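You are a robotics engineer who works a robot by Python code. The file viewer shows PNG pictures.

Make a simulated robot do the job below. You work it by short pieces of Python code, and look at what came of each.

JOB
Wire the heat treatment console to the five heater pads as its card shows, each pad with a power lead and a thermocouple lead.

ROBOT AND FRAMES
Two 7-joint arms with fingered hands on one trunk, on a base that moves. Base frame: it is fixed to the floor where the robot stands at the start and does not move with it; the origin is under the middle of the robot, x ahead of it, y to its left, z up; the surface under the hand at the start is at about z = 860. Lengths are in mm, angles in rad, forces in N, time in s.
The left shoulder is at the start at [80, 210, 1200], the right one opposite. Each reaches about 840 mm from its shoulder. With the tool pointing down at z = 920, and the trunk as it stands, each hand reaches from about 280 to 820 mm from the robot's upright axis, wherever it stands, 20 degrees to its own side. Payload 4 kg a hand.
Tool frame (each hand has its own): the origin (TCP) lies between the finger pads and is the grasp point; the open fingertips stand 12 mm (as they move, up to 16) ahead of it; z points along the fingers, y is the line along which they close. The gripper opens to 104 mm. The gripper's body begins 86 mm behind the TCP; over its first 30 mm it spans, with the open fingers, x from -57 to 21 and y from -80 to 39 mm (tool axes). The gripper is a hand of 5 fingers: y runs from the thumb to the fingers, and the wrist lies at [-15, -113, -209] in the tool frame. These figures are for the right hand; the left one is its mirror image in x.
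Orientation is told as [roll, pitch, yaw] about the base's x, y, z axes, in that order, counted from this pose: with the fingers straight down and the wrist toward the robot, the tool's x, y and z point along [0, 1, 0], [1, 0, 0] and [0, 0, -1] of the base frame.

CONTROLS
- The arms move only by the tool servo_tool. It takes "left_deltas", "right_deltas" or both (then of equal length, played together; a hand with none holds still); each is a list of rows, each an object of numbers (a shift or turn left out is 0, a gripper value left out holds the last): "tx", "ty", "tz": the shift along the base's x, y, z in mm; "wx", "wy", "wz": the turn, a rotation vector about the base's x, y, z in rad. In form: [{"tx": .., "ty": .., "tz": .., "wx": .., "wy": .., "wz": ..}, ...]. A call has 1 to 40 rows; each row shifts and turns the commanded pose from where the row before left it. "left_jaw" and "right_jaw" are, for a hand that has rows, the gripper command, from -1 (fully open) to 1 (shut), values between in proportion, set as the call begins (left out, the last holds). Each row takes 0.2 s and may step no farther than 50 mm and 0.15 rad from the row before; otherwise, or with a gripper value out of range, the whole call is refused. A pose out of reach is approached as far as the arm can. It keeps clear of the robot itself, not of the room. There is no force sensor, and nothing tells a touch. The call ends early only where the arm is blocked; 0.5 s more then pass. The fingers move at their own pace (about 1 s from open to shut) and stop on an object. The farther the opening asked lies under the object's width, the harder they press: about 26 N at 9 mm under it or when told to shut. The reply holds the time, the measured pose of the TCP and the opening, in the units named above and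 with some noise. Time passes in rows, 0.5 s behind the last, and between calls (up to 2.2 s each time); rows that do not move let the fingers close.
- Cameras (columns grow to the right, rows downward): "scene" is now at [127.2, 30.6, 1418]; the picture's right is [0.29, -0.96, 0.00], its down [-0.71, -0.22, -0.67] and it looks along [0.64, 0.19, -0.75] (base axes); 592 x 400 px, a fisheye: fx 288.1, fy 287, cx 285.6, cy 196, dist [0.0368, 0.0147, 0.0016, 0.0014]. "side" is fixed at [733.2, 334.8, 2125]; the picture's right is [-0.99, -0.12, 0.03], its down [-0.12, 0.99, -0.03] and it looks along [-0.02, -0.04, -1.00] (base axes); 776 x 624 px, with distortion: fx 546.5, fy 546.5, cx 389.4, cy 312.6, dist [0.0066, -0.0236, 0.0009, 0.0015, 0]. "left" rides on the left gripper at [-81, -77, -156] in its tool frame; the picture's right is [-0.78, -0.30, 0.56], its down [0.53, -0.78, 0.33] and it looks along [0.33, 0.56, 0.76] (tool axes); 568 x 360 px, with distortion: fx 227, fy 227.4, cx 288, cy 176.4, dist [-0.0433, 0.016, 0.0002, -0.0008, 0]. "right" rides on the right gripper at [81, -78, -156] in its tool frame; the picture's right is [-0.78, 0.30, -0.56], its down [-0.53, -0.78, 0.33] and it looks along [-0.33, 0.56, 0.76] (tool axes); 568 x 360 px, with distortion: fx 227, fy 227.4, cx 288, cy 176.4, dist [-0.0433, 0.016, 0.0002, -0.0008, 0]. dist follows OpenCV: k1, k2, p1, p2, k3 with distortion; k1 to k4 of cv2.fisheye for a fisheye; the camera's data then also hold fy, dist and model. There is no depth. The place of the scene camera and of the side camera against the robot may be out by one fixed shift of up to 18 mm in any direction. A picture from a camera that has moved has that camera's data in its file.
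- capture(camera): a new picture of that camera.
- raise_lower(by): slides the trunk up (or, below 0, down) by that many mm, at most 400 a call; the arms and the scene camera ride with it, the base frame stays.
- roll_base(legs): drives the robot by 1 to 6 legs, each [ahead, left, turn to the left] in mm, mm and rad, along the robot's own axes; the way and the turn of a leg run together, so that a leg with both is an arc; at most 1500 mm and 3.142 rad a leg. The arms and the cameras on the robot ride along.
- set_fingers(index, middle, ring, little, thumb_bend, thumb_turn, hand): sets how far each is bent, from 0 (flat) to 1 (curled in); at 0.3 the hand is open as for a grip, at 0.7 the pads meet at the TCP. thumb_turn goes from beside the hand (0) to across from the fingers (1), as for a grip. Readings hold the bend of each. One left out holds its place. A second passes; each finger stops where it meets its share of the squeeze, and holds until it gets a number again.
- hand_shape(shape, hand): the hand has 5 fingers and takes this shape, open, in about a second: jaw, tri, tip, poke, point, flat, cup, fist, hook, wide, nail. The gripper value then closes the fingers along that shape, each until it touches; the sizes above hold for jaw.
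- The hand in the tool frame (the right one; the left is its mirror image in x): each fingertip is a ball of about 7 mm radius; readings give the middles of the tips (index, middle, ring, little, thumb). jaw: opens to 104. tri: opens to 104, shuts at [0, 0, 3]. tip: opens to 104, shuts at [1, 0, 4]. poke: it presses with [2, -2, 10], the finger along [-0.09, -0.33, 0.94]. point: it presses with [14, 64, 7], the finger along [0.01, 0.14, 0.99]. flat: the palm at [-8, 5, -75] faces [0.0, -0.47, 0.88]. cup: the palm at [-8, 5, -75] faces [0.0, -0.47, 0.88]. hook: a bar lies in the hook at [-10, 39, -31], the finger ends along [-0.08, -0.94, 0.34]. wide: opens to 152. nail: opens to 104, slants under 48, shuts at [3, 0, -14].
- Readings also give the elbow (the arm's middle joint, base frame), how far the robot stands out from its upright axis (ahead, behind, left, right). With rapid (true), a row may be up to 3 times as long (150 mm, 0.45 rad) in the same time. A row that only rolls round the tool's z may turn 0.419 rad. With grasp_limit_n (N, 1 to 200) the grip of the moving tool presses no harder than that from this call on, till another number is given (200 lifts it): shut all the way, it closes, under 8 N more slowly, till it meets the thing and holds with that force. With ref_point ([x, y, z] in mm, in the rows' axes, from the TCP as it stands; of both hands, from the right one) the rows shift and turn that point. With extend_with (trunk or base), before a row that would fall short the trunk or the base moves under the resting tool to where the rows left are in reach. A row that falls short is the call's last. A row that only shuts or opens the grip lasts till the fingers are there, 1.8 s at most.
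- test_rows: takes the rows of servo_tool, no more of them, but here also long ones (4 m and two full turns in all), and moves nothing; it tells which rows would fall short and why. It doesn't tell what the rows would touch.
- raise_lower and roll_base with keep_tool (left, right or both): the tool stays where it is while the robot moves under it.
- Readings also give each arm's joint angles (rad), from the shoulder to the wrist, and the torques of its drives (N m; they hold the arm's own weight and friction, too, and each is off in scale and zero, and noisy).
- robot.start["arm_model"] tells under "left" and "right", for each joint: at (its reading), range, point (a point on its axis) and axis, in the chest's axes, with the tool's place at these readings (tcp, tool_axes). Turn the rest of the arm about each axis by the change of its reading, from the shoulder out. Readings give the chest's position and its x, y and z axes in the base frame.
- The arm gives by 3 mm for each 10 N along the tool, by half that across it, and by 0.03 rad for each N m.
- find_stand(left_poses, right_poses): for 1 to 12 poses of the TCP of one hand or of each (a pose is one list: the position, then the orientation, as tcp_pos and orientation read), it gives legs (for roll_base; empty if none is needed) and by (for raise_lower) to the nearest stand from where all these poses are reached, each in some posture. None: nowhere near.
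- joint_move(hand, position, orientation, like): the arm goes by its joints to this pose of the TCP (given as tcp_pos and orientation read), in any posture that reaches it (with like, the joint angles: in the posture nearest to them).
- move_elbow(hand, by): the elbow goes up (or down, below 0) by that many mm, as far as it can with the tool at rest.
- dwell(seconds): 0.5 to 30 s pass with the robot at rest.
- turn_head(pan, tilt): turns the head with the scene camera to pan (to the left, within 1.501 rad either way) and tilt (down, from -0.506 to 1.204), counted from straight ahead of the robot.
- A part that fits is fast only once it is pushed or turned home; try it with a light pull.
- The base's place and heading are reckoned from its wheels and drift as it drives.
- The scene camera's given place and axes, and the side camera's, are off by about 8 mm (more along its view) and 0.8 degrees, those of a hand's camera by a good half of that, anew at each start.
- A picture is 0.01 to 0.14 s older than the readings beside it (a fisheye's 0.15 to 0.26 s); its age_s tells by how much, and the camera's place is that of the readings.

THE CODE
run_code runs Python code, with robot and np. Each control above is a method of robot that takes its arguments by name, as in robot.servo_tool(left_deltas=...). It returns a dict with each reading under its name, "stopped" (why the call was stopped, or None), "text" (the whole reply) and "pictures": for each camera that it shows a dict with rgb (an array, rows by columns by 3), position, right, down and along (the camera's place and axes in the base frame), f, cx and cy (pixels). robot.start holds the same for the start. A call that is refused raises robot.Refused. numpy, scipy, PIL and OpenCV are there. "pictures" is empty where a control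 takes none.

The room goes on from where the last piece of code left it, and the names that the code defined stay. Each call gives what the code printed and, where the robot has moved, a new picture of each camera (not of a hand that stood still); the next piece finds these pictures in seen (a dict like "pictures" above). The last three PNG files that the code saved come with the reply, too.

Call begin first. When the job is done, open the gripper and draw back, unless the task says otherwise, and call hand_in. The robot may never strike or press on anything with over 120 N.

Request:
begin()

```text
The code runs in /workdir/runs/start0.
clock: 0.0
left_tcp_pos: [420.0, 419.4, 1029.2]
left_orientation: [-0.001, 0.003, 0.0]
left_gripper_width: 103.6
left_shape: jaw
left_bend: [0.3, 0.3, 0.3, 0.3, 0.3, 0.97]
left_fingertips: [[-6.6, 58.1, 2.2], [11.4, 59.3, 4.4], [28.7, 60.6, -0.7], [41.8, 56.7, -18.4], [-0.3, -58.8, 2.1]]
left_joint angles: [0.988, 0.773, -0.248, 1.89, 0.677, -2.014, -0.267]
left_joint torques: [-0.23, 11.03, 0.98, 3.07, 0.04, 0.81, 0.0]
left_elbow: [183.4, 376.0, 969.3]
right_tcp_pos: [572.1, 56.7, 1109.9]
right_orientation: [-0.003, 0.001, -0.001]
right_gripper_width: 103.5
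right_shape: jaw
right_bend: [0.3, 0.3, 0.3, 0.3, 0.3, 0.97]
right_fingertips: [[5.8, 58.4, 3.5], [-10.8, 58.9, 3.9], [-28.4, 59.1, -0.4], [-42.8, 57.1, -19.2], [0.7, -59.4, 2.1]]
right_joint angles: [-0.628, 1.22, 0.072, 1.229, -0.424, -1.852, 0.34]
right_joint torques: [-1.09, 20.31, -0.82, 3.92, -0.45, 0.84, -0.01]
right_elbow: [303.7, -46.9, 1075.7]
trunk travel left (down, up): [-575.0, 265.0]
robot x, y, heading: [-0.5, -0.6, 0.0]
stands out: [648.0, 270.0, 483.0, 298.0]
chest position: [4.1, 2.2, 1199.7]
chest axes: [[1.0, 0.0, -0.0026], [0.0, 1.0, -0.0016], [0.0026, 0.0016, 1.0]]
head pan, tilt: [0.295, 0.84]
at 0 s; pictures: scene, right, left, side
```

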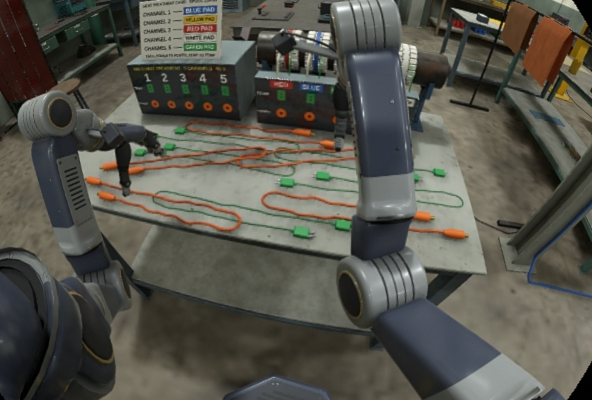

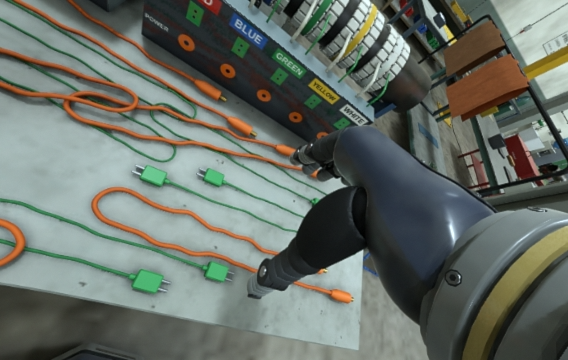

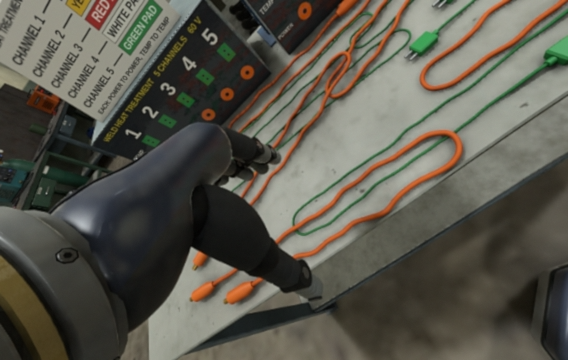

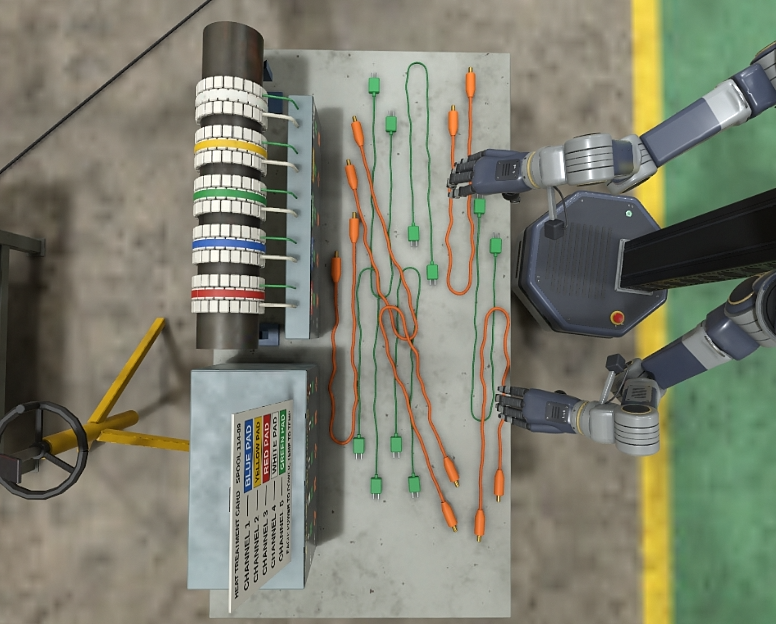

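```python
import numpy as np, cv2
from PIL import Image
S=robot.start
print(S.keys())
for k,v in S['pictures'].items():
    print(k,{a:(b if a!='rgb' else b.shape) for a,b in v.items()})
print(S['arm_model'])
def save(img,name,box=None,sc=2):
    if box is not None:
        img=img[box[1]:box[3],box[0]:box[2]]
    im=cv2.resize(np.ascontiguousarray(img),None,fx=sc,fy=sc,interpolation=cv2.INTER_CUBIC)
    Image.fromarray(im).save(name)
save(S['pictures']['side']['rgb'],'a.png',(280,40,540,330),4)
save(S['pictures']['side']['rgb'],'b.png',(280,280,540,570),4)
save(S['pictures']['scene']['rgb'],'c.png',(60,0,500,280),3)
```

```text
dict_keys(['stopped', 'text', 'clock', 'left_tcp_pos', 'left_orientation', 'left_gripper_width', 'left_shape', 'left_bend', 'left_fingertips', 'left_joint angles', 'left_joint torques', 'left_elbow', 'right_tcp_pos', 'right_orientation', 'right_gripper_width', 'right_shape', 'right_bend', 'right_fingertips', 'right_joint angles', 'right_joint torques', 'right_elbow', 'trunk travel left (down, up)', 'robot x, y, heading', 'stands out', 'chest position', 'chest axes', 'head pan, tilt', 'pictures', 'arm_model'])
scene {'position': array([ 127.2,   30.6, 1418. ]), 'right': array([ 2.903e-01, -9.569e-01,  8.000e-04]), 'down': array([-0.7141, -0.2172, -0.6656]), 'along': array([ 0.6371,  0.1926, -0.7463]), 'f': 288.1, 'cx': 285.6, 'cy': 196.0, 'fy': 287.0, 'dist': array([0.0368, 0.0147, 0.0016, 0.0014]), 'model': 'fisheye', 'age_s': 0.209, 'rgb': (400, 592, 3)}
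right {'position': array([ 495.7,  137.9, 1266.7]), 'right': array([ 0.2968, -0.7752,  0.5578]), 'down': array([-0.7778, -0.5351, -0.3296]), 'along': array([ 0.554 , -0.3359, -0.7617]), 'f': 227.0, 'cx': 288.0, 'cy': 176.4, 'fy': 227.4, 'dist': array([-0.0433,  0.016 ,  0.0002, -0.0008,  0.    ]), 'model': 'radial', 'age_s': 0.035, 'rgb': (360, 568, 3)}
left {'position': array([ 342.6,  339.6, 1186.5]), 'right': array([-0.2967, -0.7778, -0.5541]), 'down': array([-0.7783,  0.5332, -0.3317]), 'along': array([ 0.5534,  0.3328, -0.7635]), 'f': 227.0, 'cx': 288.0, 'cy': 176.4, 'fy': 227.4, 'dist': array([-0.0433,  0.016 ,  0.0002, -0.0008,  0.    ]), 'model': 'radial', 'age_s': 0.049, 'rgb': (360, 568, 3)}
side {'position': array([ 733.2,  334.8, 2125. ]), 'right': array([-0.9929, -0.1163,  0.0256]), 'down': array([-0.1171,  0.9926, -0.0322]), 'along': array([-0.0217, -0.035 , -0.9992]), 'f': 546.5, 'cx': 389.4, 'cy': 312.6, 'fy': 546.5, 'dist': array([ 0.0066, -0.0236,  0.0009,  0.0015,  0.    ]), 'model': 'radial', 'age_s': 0.032, 'rgb': (624, 776, 3)}
{'left': {'at': [0.98716, 0.77266, -0.24871, 1.89089, 0.67701, -2.01463, -0.26616], 'range': [[-1.8675, 1.8675], [-1.15192, 2.16421], [-2.56563, 2.56563], [0.03491, 2.56563], [-2.86234, 2.86234], [-2.00713, 2.00713], [-3.00197, 3.00197]], 'point': [[76.7, 208.0, 70.6], [76.9, 208.1, 0.6], [111.7, 260.6, -63.6], [181.1, 374.3, -227.2], [211.8, 383.1, -134.5], [300.5, 431.3, 42.8], [342.8, 431.4, -12.9]], 'axis': [[-0.0026, -0.0016, 1.0], [0.8345, -0.5511, 0.0013], [-0.3865, -0.5837, 0.7141], [0.7121, -0.6809, -0.1711], [-0.4346, -0.2362, -0.8691], [0.2097, -0.965, 0.1574], [-0.6044, -0.0014, 0.7967]], 'slides': [False, False, False, False, False, False, False], 'tcp': [414.6, 416.7, -166.0], 'tool_axes': [[-0.0002, 1.0, 0.0016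], [1.0, 0.0002, 0.0032], [0.0032, 0.0016, -1.0]]}, 'right': {'at': [-0.62919, 1.22051, 0.07103, 1.22889, -0.42446, -1.85232, 0.34051], 'range': [[-1.8675, 1.8675], [-1.15192, 2.16421], [-2.56563, 2.56563], [0.03491, 2.56563], [-2.86234, 2.86234], [-2.00713, 2.00713], [-3.00197, 3.00197]], 'point': [[76.7, -212.0, 70.0], [76.9, -211.9, 0.0], [145.3, -162.1, -30.7], [298.7, -48.8, -120.9], [339.5, -27.6, -34.3], [452.3, 37.7, 122.7], [494.6, 37.7, 67.0]], 'axis': [[0.0026, 0.0016, -1.0], [0.5885, -0.8085, 0.0002], [0.7603, 0.5533, -0.3403], [0.5675, -0.8207, -0.0666], [0.5528, 0.3198, 0.7696], [0.2658, -0.9429, 0.2009], [0.6051, 0.001, -0.7961]], 'slides': [False, False, False, False, False, False, False], 'tcp': [566.6, 52.9, -86.1], 'tool_axes': [[0.0001, 1.0, 0.0013], [1.0, -0.0001, 0.0042], [0.0042, 0.0013, -1.0]]}}
at 0 s; pictures: a.png, b.png, c.png
```

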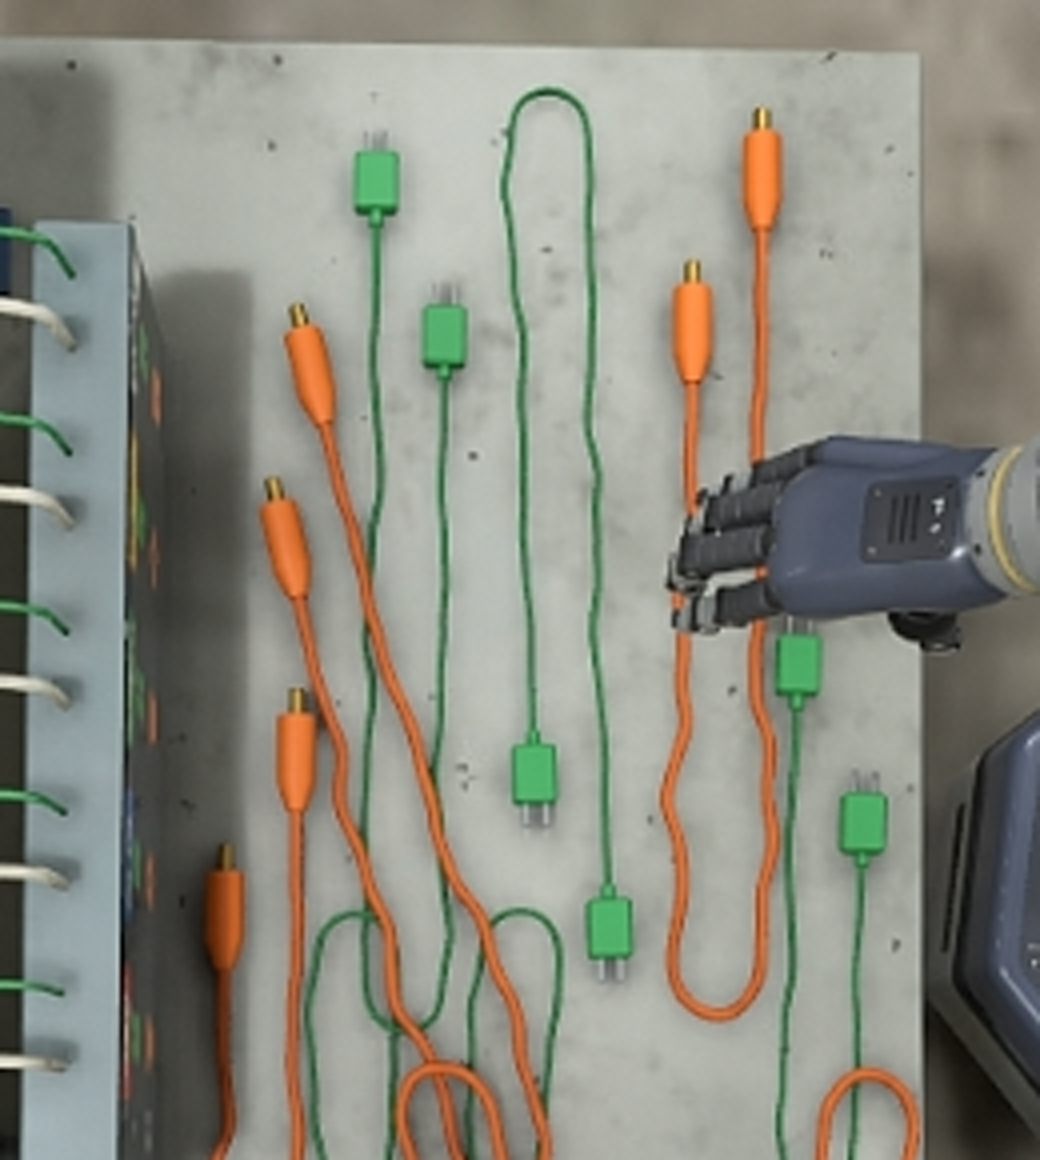

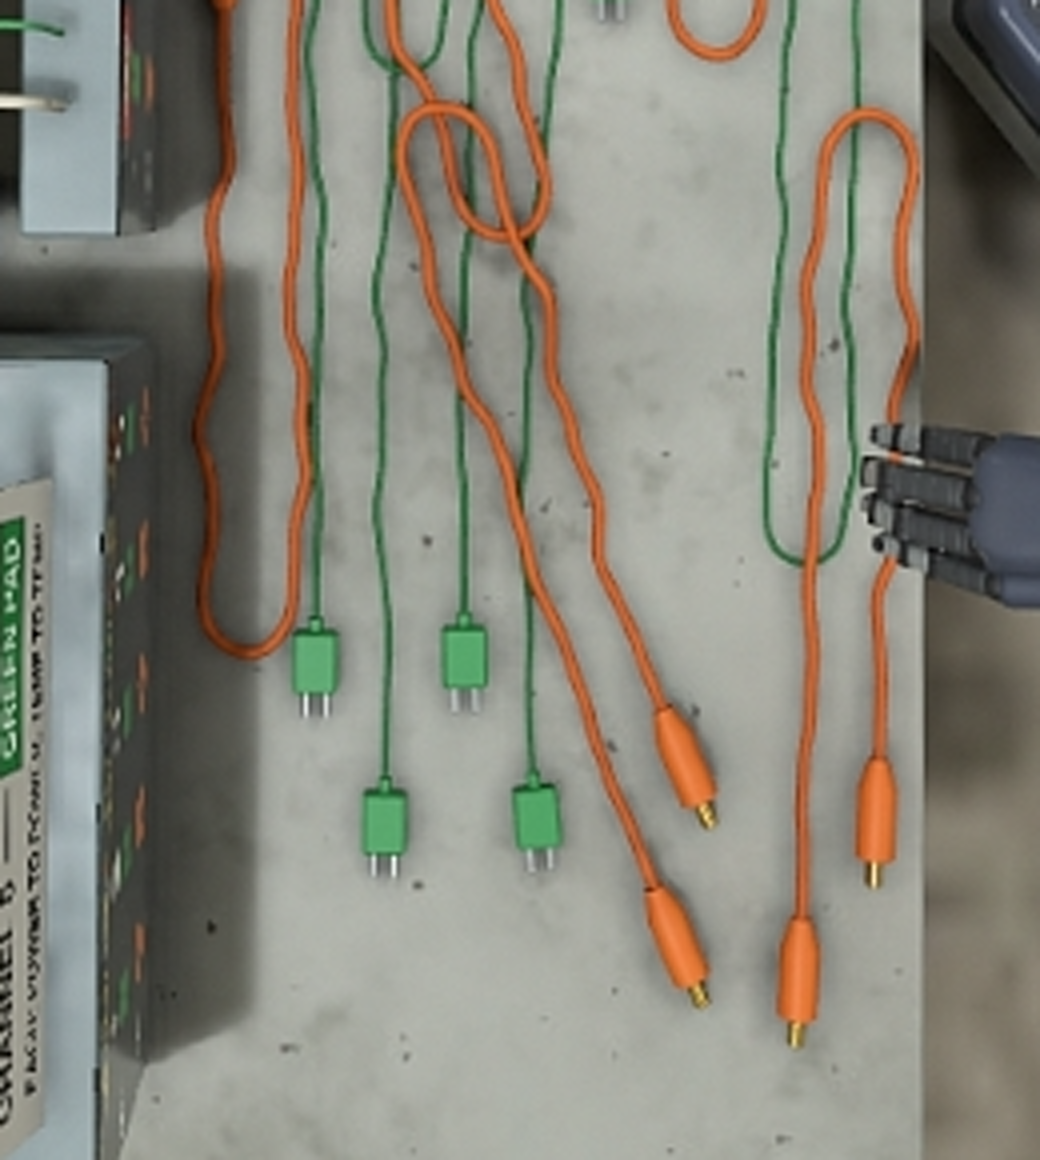

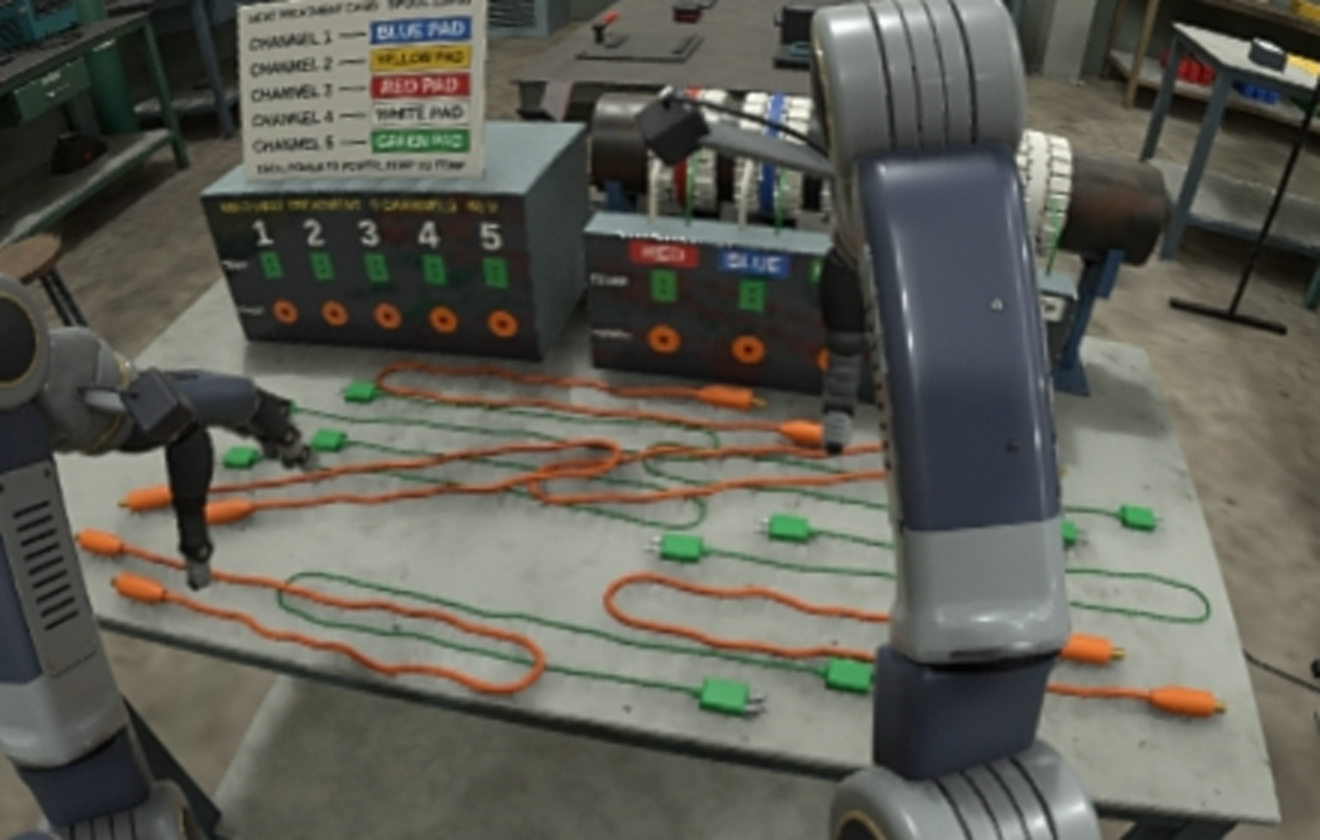

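```python
import time
from scipy.spatial.transform import Rotation as Rot
np.set_printoptions(precision=3,suppress=True,linewidth=160)
def K(c): return np.array([[c['f'],0,c['cx']],[0,c.get('fy',c['f']),c['cy']],[0,0,1.]])
def camR(c):
    M=np.array([c['right'],c['down'],c['along']]).T
    u,s,vt=np.linalg.svd(M); return u@vt
def undist(c,uv):
    p=np.array(uv,float).reshape(-1,1,2)
    if c['model']=='fisheye': n=cv2.fisheye.undistortPoints(p,K(c),np.array(c['dist'],float))
    else: n=cv2.undistortPointsIter(p,K(c),np.array(c['dist'],float),None,None,(3,50,1e-9))
    return n.reshape(-1,2)
def ray(c,uv):
    n=undist(c,uv); d=np.c_[n,np.ones(len(n))]@camR(c).T
    d/=np.linalg.norm(d,axis=1)[:,None]
    return d if np.ndim(uv)>1 else d[0]
def proj(c,P):
    P=np.array(P,float); one=P.ndim==1
    X=(P.reshape(-1,3)-c['position'])@camR(c)
    if c['model']=='fisheye':
        r=np.hypot(X[:,0],X[:,1]); th=np.arctan2(r,X[:,2]); k=c['dist']
        td=th*(1+k[0]*th**2+k[1]*th**4+k[2]*th**6+k[3]*th**8); s=td/np.maximum(r,1e-9)
        x=X[:,0]*s;y=X[:,1]*s
    else:
        x=X[:,0]/X[:,2];y=X[:,1]/X[:,2];k=c['dist'];r2=x*x+y*y
        g=1+k[0]*r2+k[1]*r2*r2+k[4]*r2**3
        x,y=x*g+2*k[2]*x*y+k[3]*(r2+2*x*x),y*g+k[2]*(r2+2*y*y)+2*k[3]*x*y
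    uv=np.c_[c['f']*x+c['cx'],c.get('fy',c['f'])*y+c['cy']]
    return uv[0] if one else uv
def onz(c,uv,z):
    d=ray(c,uv); t=(z-c['position'][2])/d[...,2]
    return c['position']+d*(t[...,None] if d.ndim>1 else t)
def onplane(c,uv,p0,n):
    d=ray(c,uv); t=((p0-c['position'])@n)/(d@n)
    return c['position']+d*(t[...,None] if d.ndim>1 else t)
def tri(obs):
    A=np.zeros((3,3));b=np.zeros(3)
    for c,uv in obs:
        d=ray(c,uv);M=np.eye(3)-np.outer(d,d);A+=M;b+=M@c['position']
    P=np.linalg.solve(A,b)
    return P,[np.round(proj(c,P)-uv,1) for c,uv in obs]
P0=S['pictures']
sd=P0['side']
for n,uv in dict(tab_nr=(510,53),tab_nl=(510,617),tab_fl=(210,617),box_r=(321,121),box_l=(319,335),con_r=(319,365),con_l=(317,545)).items():
    print(n,onz(sd,uv,860))
for n,uv in dict(o1a=(470,83),o1b=(453,121),o2a=(357,132),o2b=(351,175),o3a=(354,227),o3b=(336,267),o4a=(451,470),o4b=(449,515),o5a=(499,483),o5b=(480,523),g1a=(374,85),g1b=(391,124),g2a=(413,234),g2b=(432,272),g3a=(479,206),g3b=(496,245),g4a=(359,445),g4b=(376,485),g5a=(396,444),g5b=(414,484)).items():
    print(n,onz(sd,uv,868))
sc=P0['scene']
print(tri([(sc,(60+663/3,338/3)),(P0['right'],(186,43))]))
print(tri([(sc,(60+748/3,348/3)),(P0['right'],(228,71))]))
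print(tri([(sc,(60+502/3,323/3)),(P0['left'],(247,73))]))
print(tri([(sc,(60+442/3,319/3)),(P0['left'],(227,94))]))
print(tri([(sc,(60+495/3,272/3)),(P0['left'],(226,52))]))
print(tri([(sc,(60+682/3,547/3)),(P0['right'],(153,177)),(sd,(432,272))]))
```

```text
tab_nr [ 494.278 -353.739  860.   ]
tab_nl [351.539 949.448 860.   ]
tab_fl [1029.305 1021.332  860.   ]
box_r [ 916.943 -135.823  860.   ]
box_l [861.083 360.863 860.   ]
con_r [852.765 429.353 860.   ]
con_l [808.277 835.279 860.   ]
o1a [ 581.366 -265.978  868.   ]
o1b [ 610.744 -171.317  868.   ]
o2a [ 829.811 -117.577  868.   ]
o2b [831.583 -15.722 868.   ]
o3a [810.26  103.804 868.   ]
o3b [840.368 200.819 868.   ]
o4a [524.453 631.539 868.   ]
o4b [517.68 732.9  868.  ]
o5a [411.81  648.565 868.   ]
o5b [445.249 743.073 868.   ]
g1a [ 803.76  -232.733  868.   ]
g1b [ 753.58  -146.157  868.   ]
g2a [672.868 103.522 868.   ]
g2b [619.034 185.966 868.   ]
g3a [527.923  19.984 868.   ]
g3b [478.458 105.796 868.   ]
g4a [739.76  598.787 868.   ]
g4b [690.75  684.087 868.   ]
g5a [656.144 587.112 868.   ]
g5b [604.955 672.31  868.   ]
(array([808.071, 254.096, 976.663]), [array([-1.2, -0.3]), array([2. , 1.7])])
(array([849.247, 182.468, 951.534]), [array([-2.3,  0.4]), array([3.7, 1.2])])
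(array([896.682, 473.245, 900.725]), [array([0.5, 1.9]), array([-2.5, -1.5])])
(array([889.219, 549.008, 900.796]), [array([0.6, 1.9]), array([-2.6, -1.2])])
(array([897.071, 472.579, 970.033]), [array([0.6, 1.4]), array([-2.2, -0.9])])
(array([623.479, 182.455, 888.585]), [array([-2.4,  0.1]), array([-0.3,  0.3]), array([-0.8, -2.7])])
at 0 s; pictures: none, as the robot has not moved
```

```python
import pickle,os
R0=np.array([[0,1,0],[1,0,0],[0,0,-1.]]).T
def o2R(o): return Rot.from_euler('xyz',o).as_matrix()@R0
def R2o(R): return Rot.from_matrix(R@R0.T).as_euler('xyz')
def Rx(a): return Rot.from_rotvec([a,0,0]).as_matrix()
def Ry(a): return Rot.from_rotvec([0,a,0]).as_matrix()
def Rz(a): return Rot.from_rotvec([0,0,a]).as_matrix()
def rv(v): return Rot.from_rotvec(v).as_matrix()
def lg(R): return Rot.from_matrix(R).as_rotvec()
def unit(v): v=np.array(v,float); return v/np.linalg.norm(v)
t=time.time()
rs=[robot.capture(camera='right') for i in range(8)]
print(time.time()-t)
print(rs[0].keys()); print(rs[0]['text'])
for r in rs:
    c=r['pictures']['right']
    print(r.get('clock'),r.get('right_tcp_pos'),r.get('right_orientation'),c['position'],c['along'],c['right'])
print([m for m in dir(robot) if not m.startswith('_')])
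print(os.cpu_count())
```

```text
8.36099886894226
dict_keys(['stopped', 'text', 'taken', 'pictures'])
taken
None None None [ 495.7  137.9 1266.7] [ 0.554 -0.336 -0.762] [ 0.297 -0.775  0.558]
None None None [ 495.7  137.9 1266.7] [ 0.554 -0.336 -0.762] [ 0.297 -0.775  0.558]
None None None [ 495.7  137.9 1266.7] [ 0.554 -0.336 -0.762] [ 0.297 -0.775  0.558]
None None None [ 495.7  137.9 1266.7] [ 0.554 -0.336 -0.762] [ 0.297 -0.775  0.558]
None None None [ 495.7  137.9 1266.7] [ 0.554 -0.336 -0.762] [ 0.297 -0.775  0.558]
None None None [ 495.7  137.9 1266.7] [ 0.554 -0.336 -0.762] [ 0.297 -0.775  0.558]
None None None [ 495.7  137.9 1266.7] [ 0.554 -0.336 -0.762] [ 0.297 -0.775  0.558]
None None None [ 495.7  137.9 1266.7] [ 0.554 -0.336 -0.762] [ 0.297 -0.775  0.558]
['Refused', 'start']
2
at 0 s; pictures: none, as the robot has not moved
```

```python
cur=dict(S)
LOG=[]   # (hand, picture, tcp pos, R)
def upd(r):
    global cur
    for k,v in r.items():
        if k not in('pictures',): cur[k]=v
    if r.get('stopped'): print('STOPPED:',r['stopped'])
    return r
def pose(h): return np.array(cur[h+'_tcp_pos'],float),o2R(cur[h+'_orientation'])
def mkrows(p0,Ra,p1,Rb,step=30,ang=0.1):
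    dp=np.array(p1,float)-p0; w=lg(Rb@Ra.T)
    n=int(max(1,np.ceil(np.linalg.norm(dp)/step),np.ceil(np.linalg.norm(w)/ang)))
    return [dict(tx=dp[0]/n,ty=dp[1]/n,tz=dp[2]/n,wx=w[0]/n,wy=w[1]/n,wz=w[2]/n) for i in range(n)]
def fl(rows): return [{k:float(v) for k,v in r.items()} for r in rows]
def servo(h,rows,jaw=None,**kw):
    r=None
    for i in range(0,len(rows),40):
        a={h+'_deltas':fl(rows[i:i+40])}
        if jaw is not None: a[h+'_jaw']=float(jaw)
        r=upd(robot.servo_tool(**a,**kw))
        if r['stopped']: break
    return r
def goto(h,p,R=None,step=30,ang=0.1,**kw):
    p0,Ra=pose(h)
    if R is None: R=Ra
    r=servo(h,mkrows(p0,Ra,p,R,step,ang),**kw)
    p1,R1=pose(h)
    e=np.linalg.norm(p1-p); ea=np.linalg.norm(lg(R@R1.T))
    if e>3 or ea>0.025: print('goto err',h,p1-p,lg(R1@R.T))
    return r
def test(h,wps):
    p0,Ra=pose(h); rows=[]
    for p,R in wps:
        rows+=mkrows(p0,Ra,p,R,45,0.14); p0,Ra=np.array(p,float),R
    return robot.test_rows(**{h+'_deltas':fl(rows)})['text']
AM=S['arm_model']
def fk(h,q,chest=None):
    m=AM[h]; R=np.eye(3); t=np.zeros(3); pts=[];axs=[]
    for i in range(7):
        a=unit(m['axis'][i]); p=np.array(m['point'][i])
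        pts.append(R@p+t); axs.append(R@a)
        Ri=rv(a*(q[i]-m['at'][i])); t=R@(p-Ri@p)+t; R=R@Ri
    Rt=np.array(m['tool_axes']).T; u,s,vt=np.linalg.svd(Rt); Rt=u@vt
    p=R@np.array(m['tcp'])+t; R=R@Rt
    if chest is None: chest=(np.array(cur['chest position']),np.array(cur['chest axes']).T)
    c,C=chest
    return C@p+c,C@R,np.array(pts)@C.T+c,np.array(axs)@C.T
for h in('left','right'):
    p,R,pts,ax=fk(h,cur[h+'_joint angles']); print(p,R2o(R)); print(pts); print((pts-p)@R)
Rg=Ry(-0.5)@R0
print(test('right',[([680,60,1100],Rg)]))
r=goto('right',[680,60,1100],Rg)
print(r['text'])
```

```text
[ 418.236  419.236 1032.051] [ 0.    -0.001  0.001]
[[  80.984  210.313 1269.768]
 [  81.002  210.301 1199.767]
 [ 115.603  262.746 1135.414]
 [ 184.523  376.279  971.494]
 [ 215.451  385.331 1064.095]
 [ 304.54   434.059 1241.056]
 [ 346.728  434.11  1185.271]]
[[-208.534 -337.207 -238.127]
 [-208.548 -337.273 -168.126]
 [-156.144 -302.689 -103.73 ]
 [ -42.692 -233.836   60.275]
 [ -33.673 -202.786  -32.288]
 [  14.957 -113.429 -209.142]
 [  14.959  -71.307 -153.307]]
[ 570.813   54.351 1111.742] [ 0.    -0.001 -0.001]
[[  80.982 -209.688 1269.84 ]
 [  81.    -209.7   1199.839]
 [ 149.367 -160.04  1168.838]
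 [ 302.618  -47.078 1077.962]
 [ 343.75   -25.845 1164.398]
 [ 457.193   39.454 1320.936]
 [ 499.308   39.365 1265.096]]
[[-264.398 -489.479 -158.599]
 [-264.426 -489.523  -88.598]
 [-214.718 -421.224  -57.524]
 [-101.653 -268.144   33.516]
 [ -80.368 -226.952  -52.878]
 [ -14.94  -113.421 -209.3  ]
 [ -15.008  -71.355 -153.422]]
every row is in reach
right fingertips at the last pose, as now bent (base frame): [[731.0, 65.0, 1127.0], [733.0, 48.0, 1126.0], [731.0, 31.0, 1130.0], [720.0, 16.0, 1145.0], [628.0, 58.0, 1071.0]]
clock: 2.3
left_tcp_pos: [419.7, 419.6, 1029.2]
left_orientation: [-0.003, 0.004, 0.0]
left_gripper_width: 103.6
left_shape: jaw
left_bend: [0.3, 0.3, 0.3, 0.3, 0.3, 0.97]
left_fingertips: [[-6.6, 58.1, 2.2], [11.4, 59.3, 4.4], [28.7, 60.6, -0.7], [41.8, 56.7, -18.4], [-0.3, -58.8, 2.1]]
left_joint angles: [0.988, 0.773, -0.248, 1.89, 0.677, -2.016, -0.267]
left_joint torques: [0.39, 10.86, 1.29, 3.23, 0.09, 0.77, 0.03]
left_elbow: [183.4, 376.0, 969.3]
right_tcp_pos: [679.3, 57.7, 1100.6]
right_orientation: [-0.001, -0.498, 0.007]
right_gripper_width: 103.7
right_shape: jaw
right_bend: [0.3, 0.3, 0.3, 0.3, 0.3, 0.97]
right_fingertips: [[5.8, 58.4, 3.5], [-10.8, 58.9, 3.9], [-28.4, 59.1, -0.4], [-42.8, 57.1, -19.2], [0.7, -59.4, 2.1]]
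right_joint angles: [-0.541, 1.03, -0.037, 1.218, -0.517, -1.223, 0.471]
right_joint torques: [-0.01, 20.07, 0.48, 4.92, -0.71, 1.17, -0.02]
right_elbow: [293.9, -82.6, 1027.6]
right joints allow a turn about the tool's z of: [1.222, -2.094]
trunk travel left (down, up): [-575.0, 265.0]
robot x, y, heading: [-0.5, -0.6, 0.0]
stands out: [742.0, 270.0, 483.0, 297.0]
chest position: [4.1, 2.1, 1199.7]
chest axes: [[1.0, 0.0, -0.0026], [0.0, 1.0, -0.0015], [0.0026, 0.0015, 1.0]]
head pan, tilt: [0.295, 0.84]
at 2 s; pictures: scene, right, side
```

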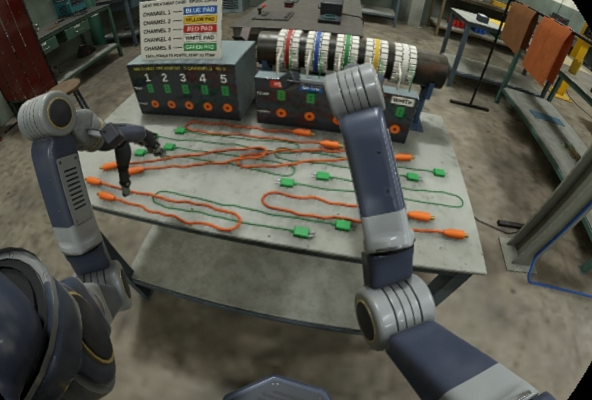

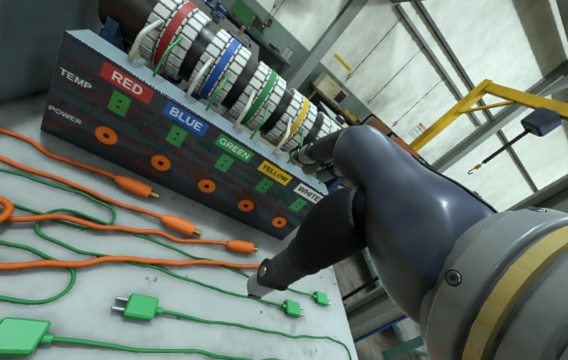

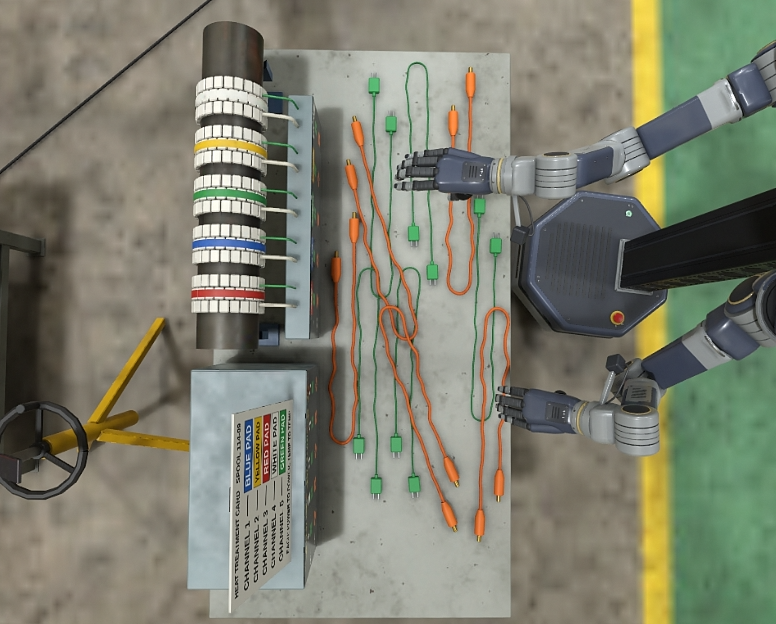

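```python
def shot(h,r=None):
    if r is None or h not in r.get('pictures',{}): r=robot.capture(camera=h)
    c=dict(r['pictures'][h]); c['tcp'],c['R']=pose(h); c['hand']=h; c['q']=list(cur[h+'_joint angles'])
    LOG.append(c); return c
def oR(r,p,y): return o2R([r,p,y])
CALR=[]
CALR.append(shot('right'))
poses=[([700,60,1020],(0,-0.5,0.0)),([740,100,1000],(0,-0.6,0.3)),([740,0,1000],(0.3,-0.6,0.3)),([700,-60,1000],(0.4,-0.3,0.6)),
([650,-50,980],(0.0,-0.1,0.3)),([620,40,960],(0.0,0.0,0.0)),([620,60,980],(-0.4,-0.1,0.0)),([650,100,1000],(-0.5,-0.3,0.5)),([680,120,1020],(-0.2,-0.4,0.9)),([640,60,1050],(0.3,-0.3,0.9)),([620,-80,1020],(0.2,-0.3,-0.2))]
for p,o in poses:
    t=test('right',[(p,oR(*o))]).split('\n')[0]
    if not t.startswith('every'): print(p,o,t); continue
    r=goto('right',p,oR(*o))
    CALR.append(shot('right'))
def mosaic(cs,name,nc=3,sc=1):
    ims=[c['rgb'] if isinstance(c,dict) else c for c in cs]
    while len(ims)%nc: ims.append(np.zeros_like(ims[0]))
    im=np.vstack([np.hstack(ims[i:i+nc]) for i in range(0,len(ims),nc)])
    save(im,name,None,sc)
mosaic(CALR,'a.png')
```

```text
goto err right [ 0.9 -2.8 -1.5] [ 0.003  0.004 -0.   ]
at 20 s; pictures: scene, right, side, a.png
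```

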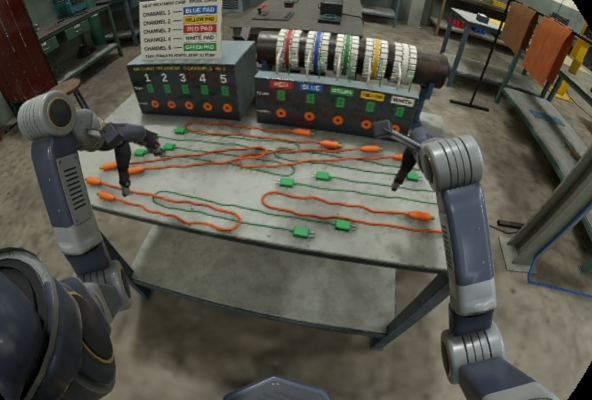

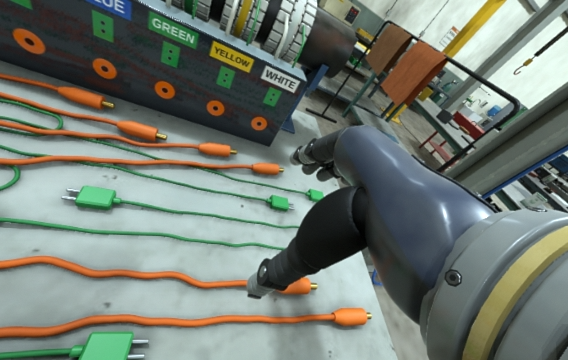

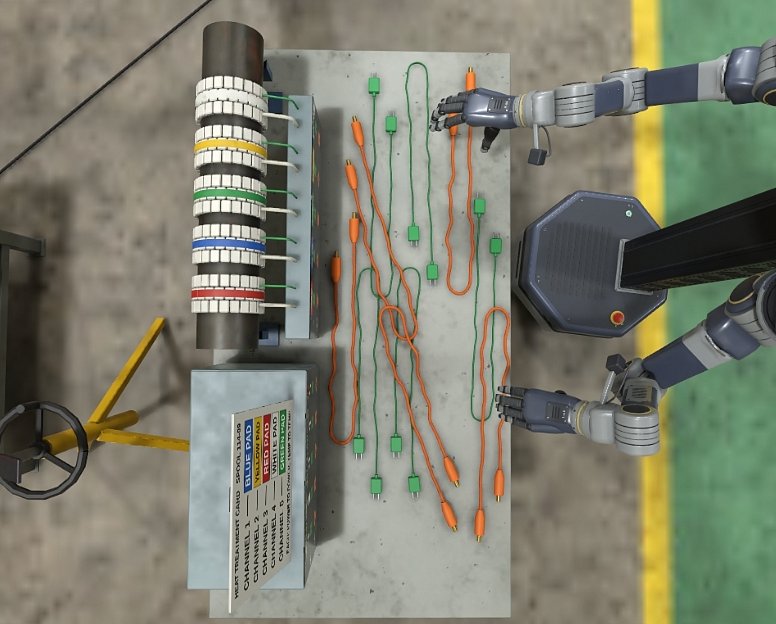

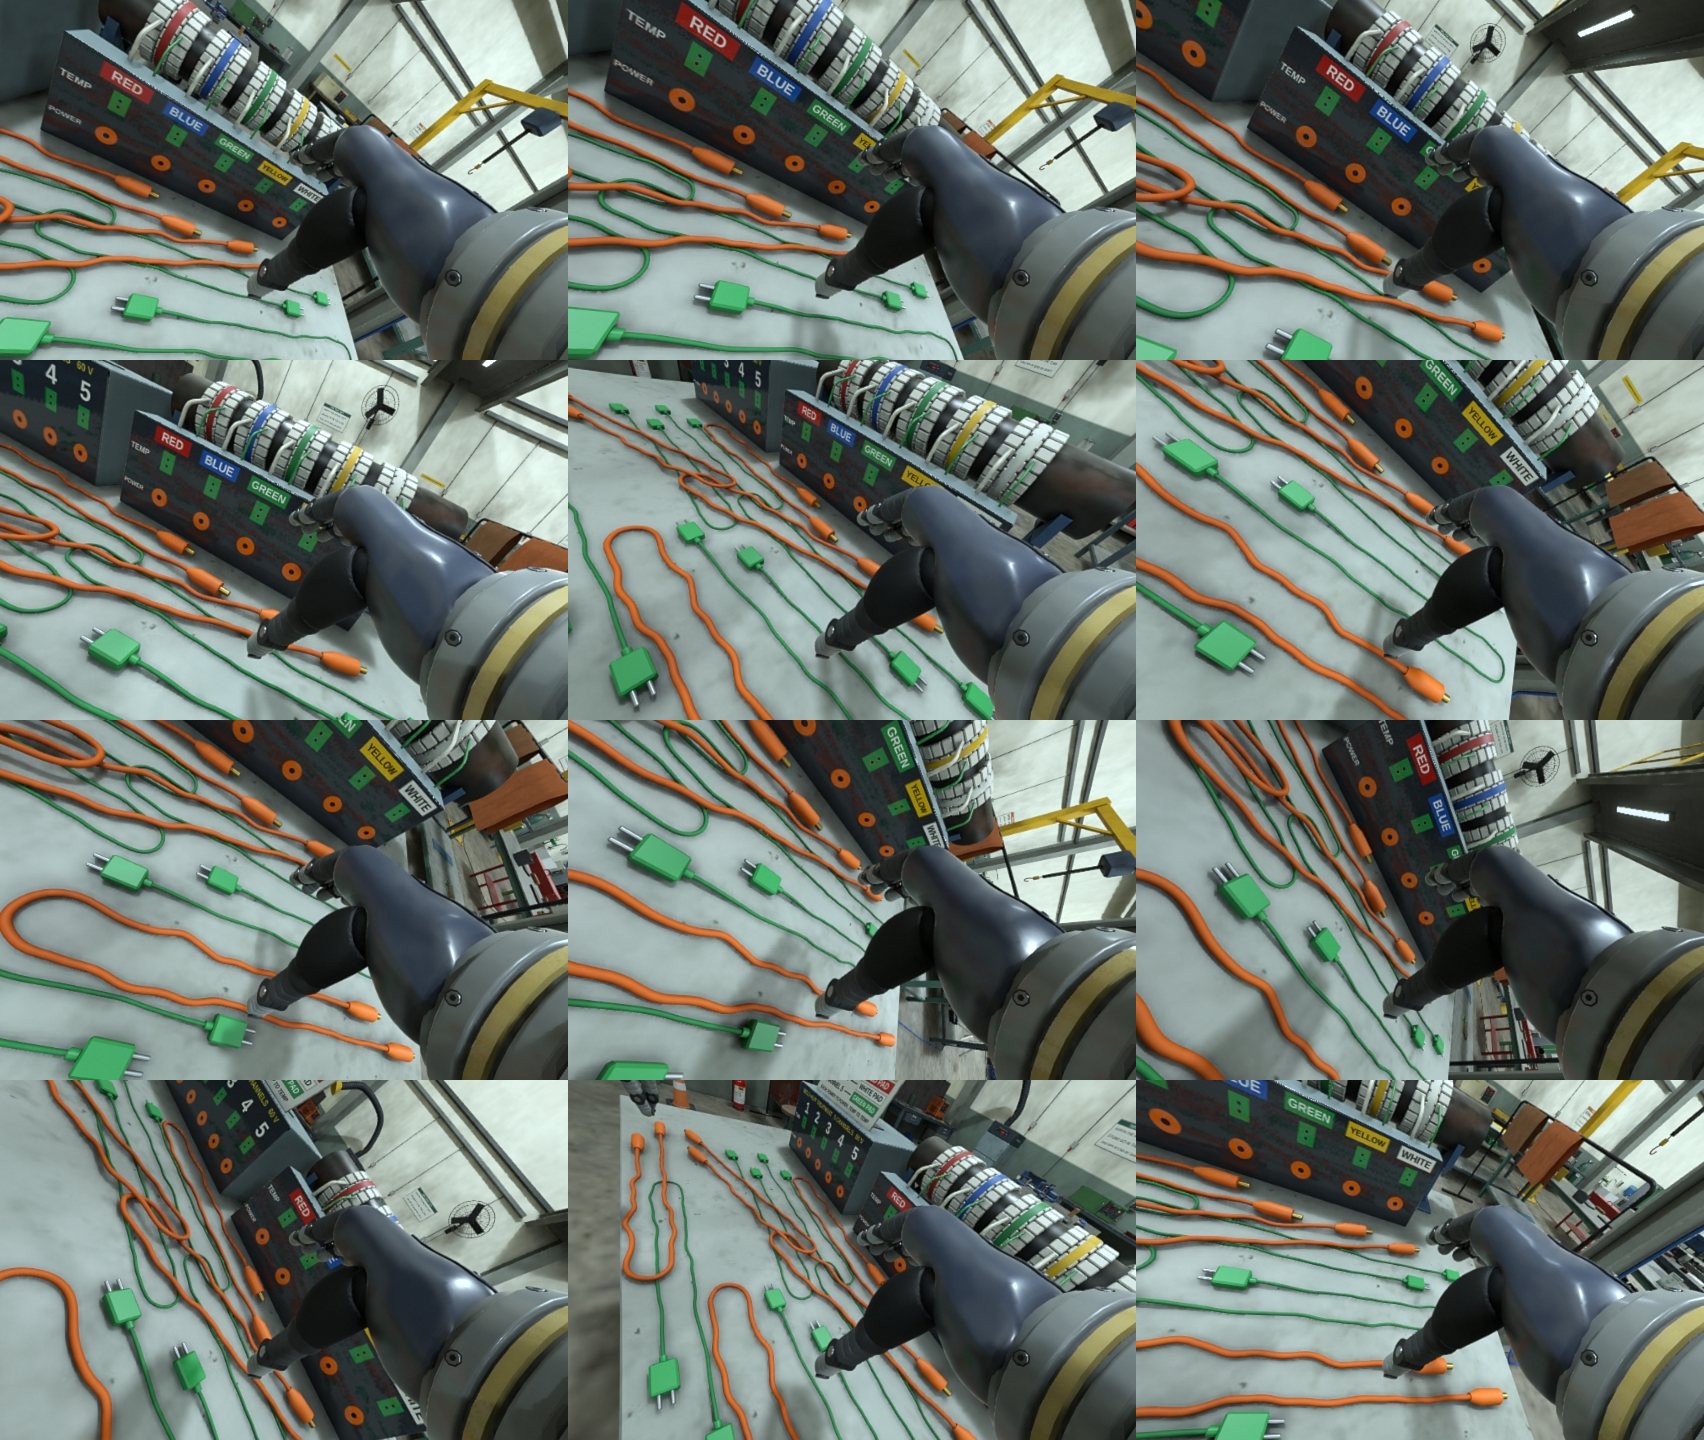

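```python
def crop(c,uv,r=40,sc=5):
    img=c['rgb'] if isinstance(c,dict) else c
    M=np.array([[sc,0,-(uv[0]-r)*sc+(sc-1)/2],[0,sc,-(uv[1]-r)*sc+(sc-1)/2]],float)
    return cv2.warpAffine(img,M,(2*r*sc,2*r*sc),flags=cv2.INTER_CUBIC)
mosaic([crop(CALR[7],(65,125)),crop(CALR[8],(100,170)),crop(CALR[4],(65,315)),crop(CALR[5],(95,290)),crop(CALR[6],(120,335)),crop(CALR[9],(120,220)),
 crop(CALR[1],(128,60),20,10),crop(CALR[1],(113,100),20,10),crop(CALR[2],(250,172),20,10),crop(CALR[3],(210,220),20,10),crop(CALR[5],(295,330),20,10),crop(CALR[3],(55,50))],'a.png',4)
```

```text
at 20 s; pictures: a.png
```

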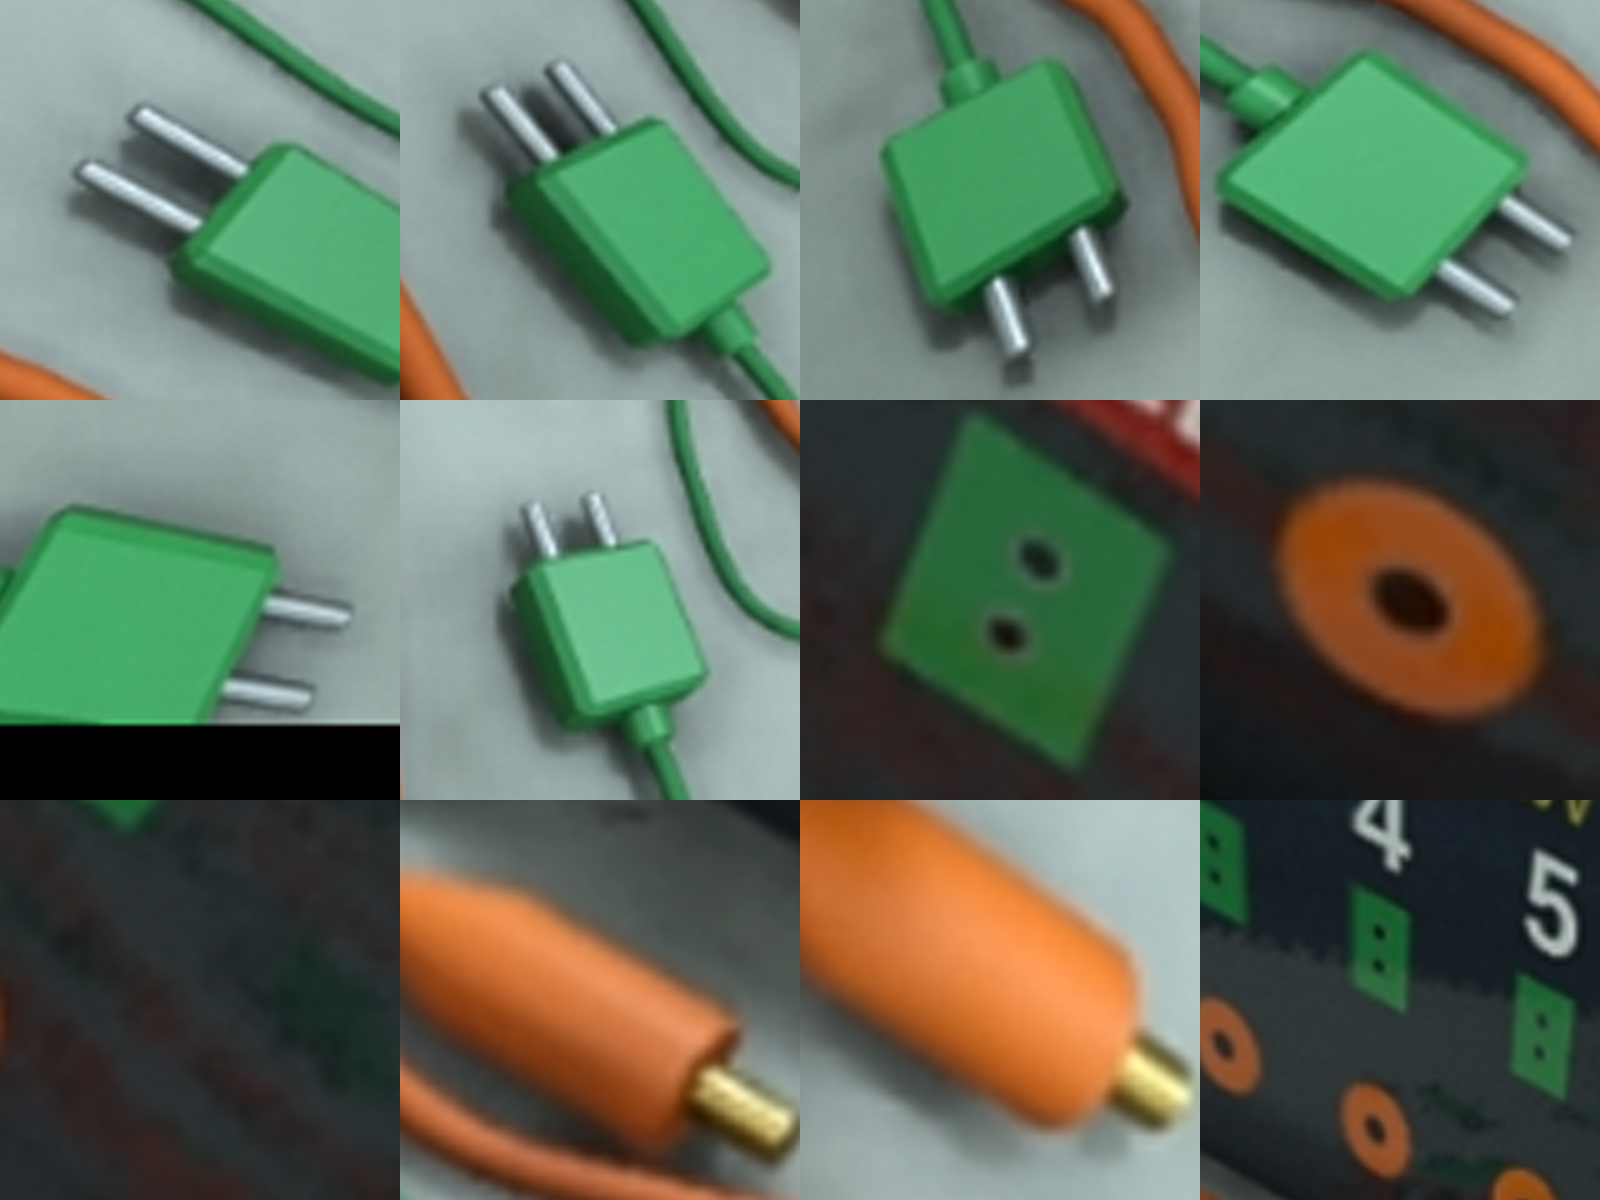

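```python
from scipy.optimize import least_squares
from scipy.sparse import lil_matrix
def nomHE(c):
    return c['R'].T@(c['position']-c['tcp']), c['R'].T@camR(c)
for c in CALR[:4]:
    t,Rr=nomHE(c); print(t,Rr.T.ravel())
def handmask(h):
    m=np.ones((360,568),np.uint8)*255
    poly=np.array([(240,300),(255,255),(295,215),(300,180),(280,150),(345,115),(400,130),(500,205),(568,200),(568,360),(410,360),(370,260),(300,295),(260,310)])
    if h=='left': poly=np.c_[568-poly[:,0]+4,poly[:,1]]
    cv2.fillPoly(m,[poly],0); return m
sift=cv2.SIFT_create(nfeatures=2500,contrastThreshold=0.015)
def feats(c):
    if 'kp' in c: return
    g=cv2.cvtColor(c['rgb'],cv2.COLOR_RGB2GRAY); g=cv2.resize(g,None,fx=2,fy=2,interpolation=cv2.INTER_CUBIC)
    m=cv2.resize(handmask(c['hand']),None,fx=2,fy=2,interpolation=cv2.INTER_NEAREST)
    kp,d=sift.detectAndCompute(g,m)
    c['kp']=(np.array([k.pt for k in kp])-0.25+0.5)/2-0.5; c['des']=d
def tracks(cs,thr=4.0):
    for c in cs: feats(c)
    par={}
    def find(a):
        while par.setdefault(a,a)!=a: a=par[a]
        return a
    bf=cv2.BFMatcher()
    for i in range(len(cs)):
        for j in range(i+1,len(cs)):
            a,b=cs[i],cs[j]
            ms=bf.knnMatch(a['des'],b['des'],k=2)
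            ms=[m for m,n in ms if m.distance<0.7*n.distance]
            if not ms: continue
            ia=np.array([m.queryIdx for m in ms]); ib=np.array([m.trainIdx for m in ms])
            da=ray(a,a['kp'][ia]); db=ray(b,b['kp'][ib]); bl=unit(b['position']-a['position'])
            n=np.cross(bl,da); n/=np.linalg.norm(n,axis=1)[:,None]
            e=np.abs((n*db).sum(1))*227
            for x,y,ee in zip(ia,ib,e):
                if ee<thr:
                    ka=(i,tuple(np.round(a['kp'][x],2))); kb=(j,tuple(np.round(b['kp'][y],2)))
                    par[find(ka)]=find(kb)
    T={}
    for k in list(par): T.setdefault(find(k),[]).append(k)
    out=[]
    for t in T.values():
        if len(t)<3 or len(set(i for i,_ in t))<len(t): continue
        P,res=tri([(cs[i],np.array(uv)) for i,uv in t])
        if np.abs(res).max()<6 and all((P-cs[i]['position'])@cs[i]['along']>60 for i,_ in t) and np.linalg.norm(P)<9000: out.append((P,t))
    return out
t=time.time(); TR=tracks(CALR); print(len(TR),sum(len(t) for _,t in TR),time.time()-t)
```

```text
[  81.646  -77.954 -155.722] [-0.777  0.296 -0.556 -0.534 -0.776  0.334 -0.332  0.557  0.761]
[  81.793  -76.46  -155.396] [-0.777  0.298 -0.554 -0.535 -0.777  0.332 -0.332  0.554  0.763]
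[  82.24   -76.566 -155.125] [-0.777  0.298 -0.555 -0.535 -0.777  0.331 -0.333  0.554  0.763]
[  81.097  -77.053 -155.653] [-0.777  0.296 -0.556 -0.534 -0.777  0.332 -0.334  0.555  0.762]
433 1654 13.35801100730896
at 20 s; pictures: none, as the robot has not moved
```

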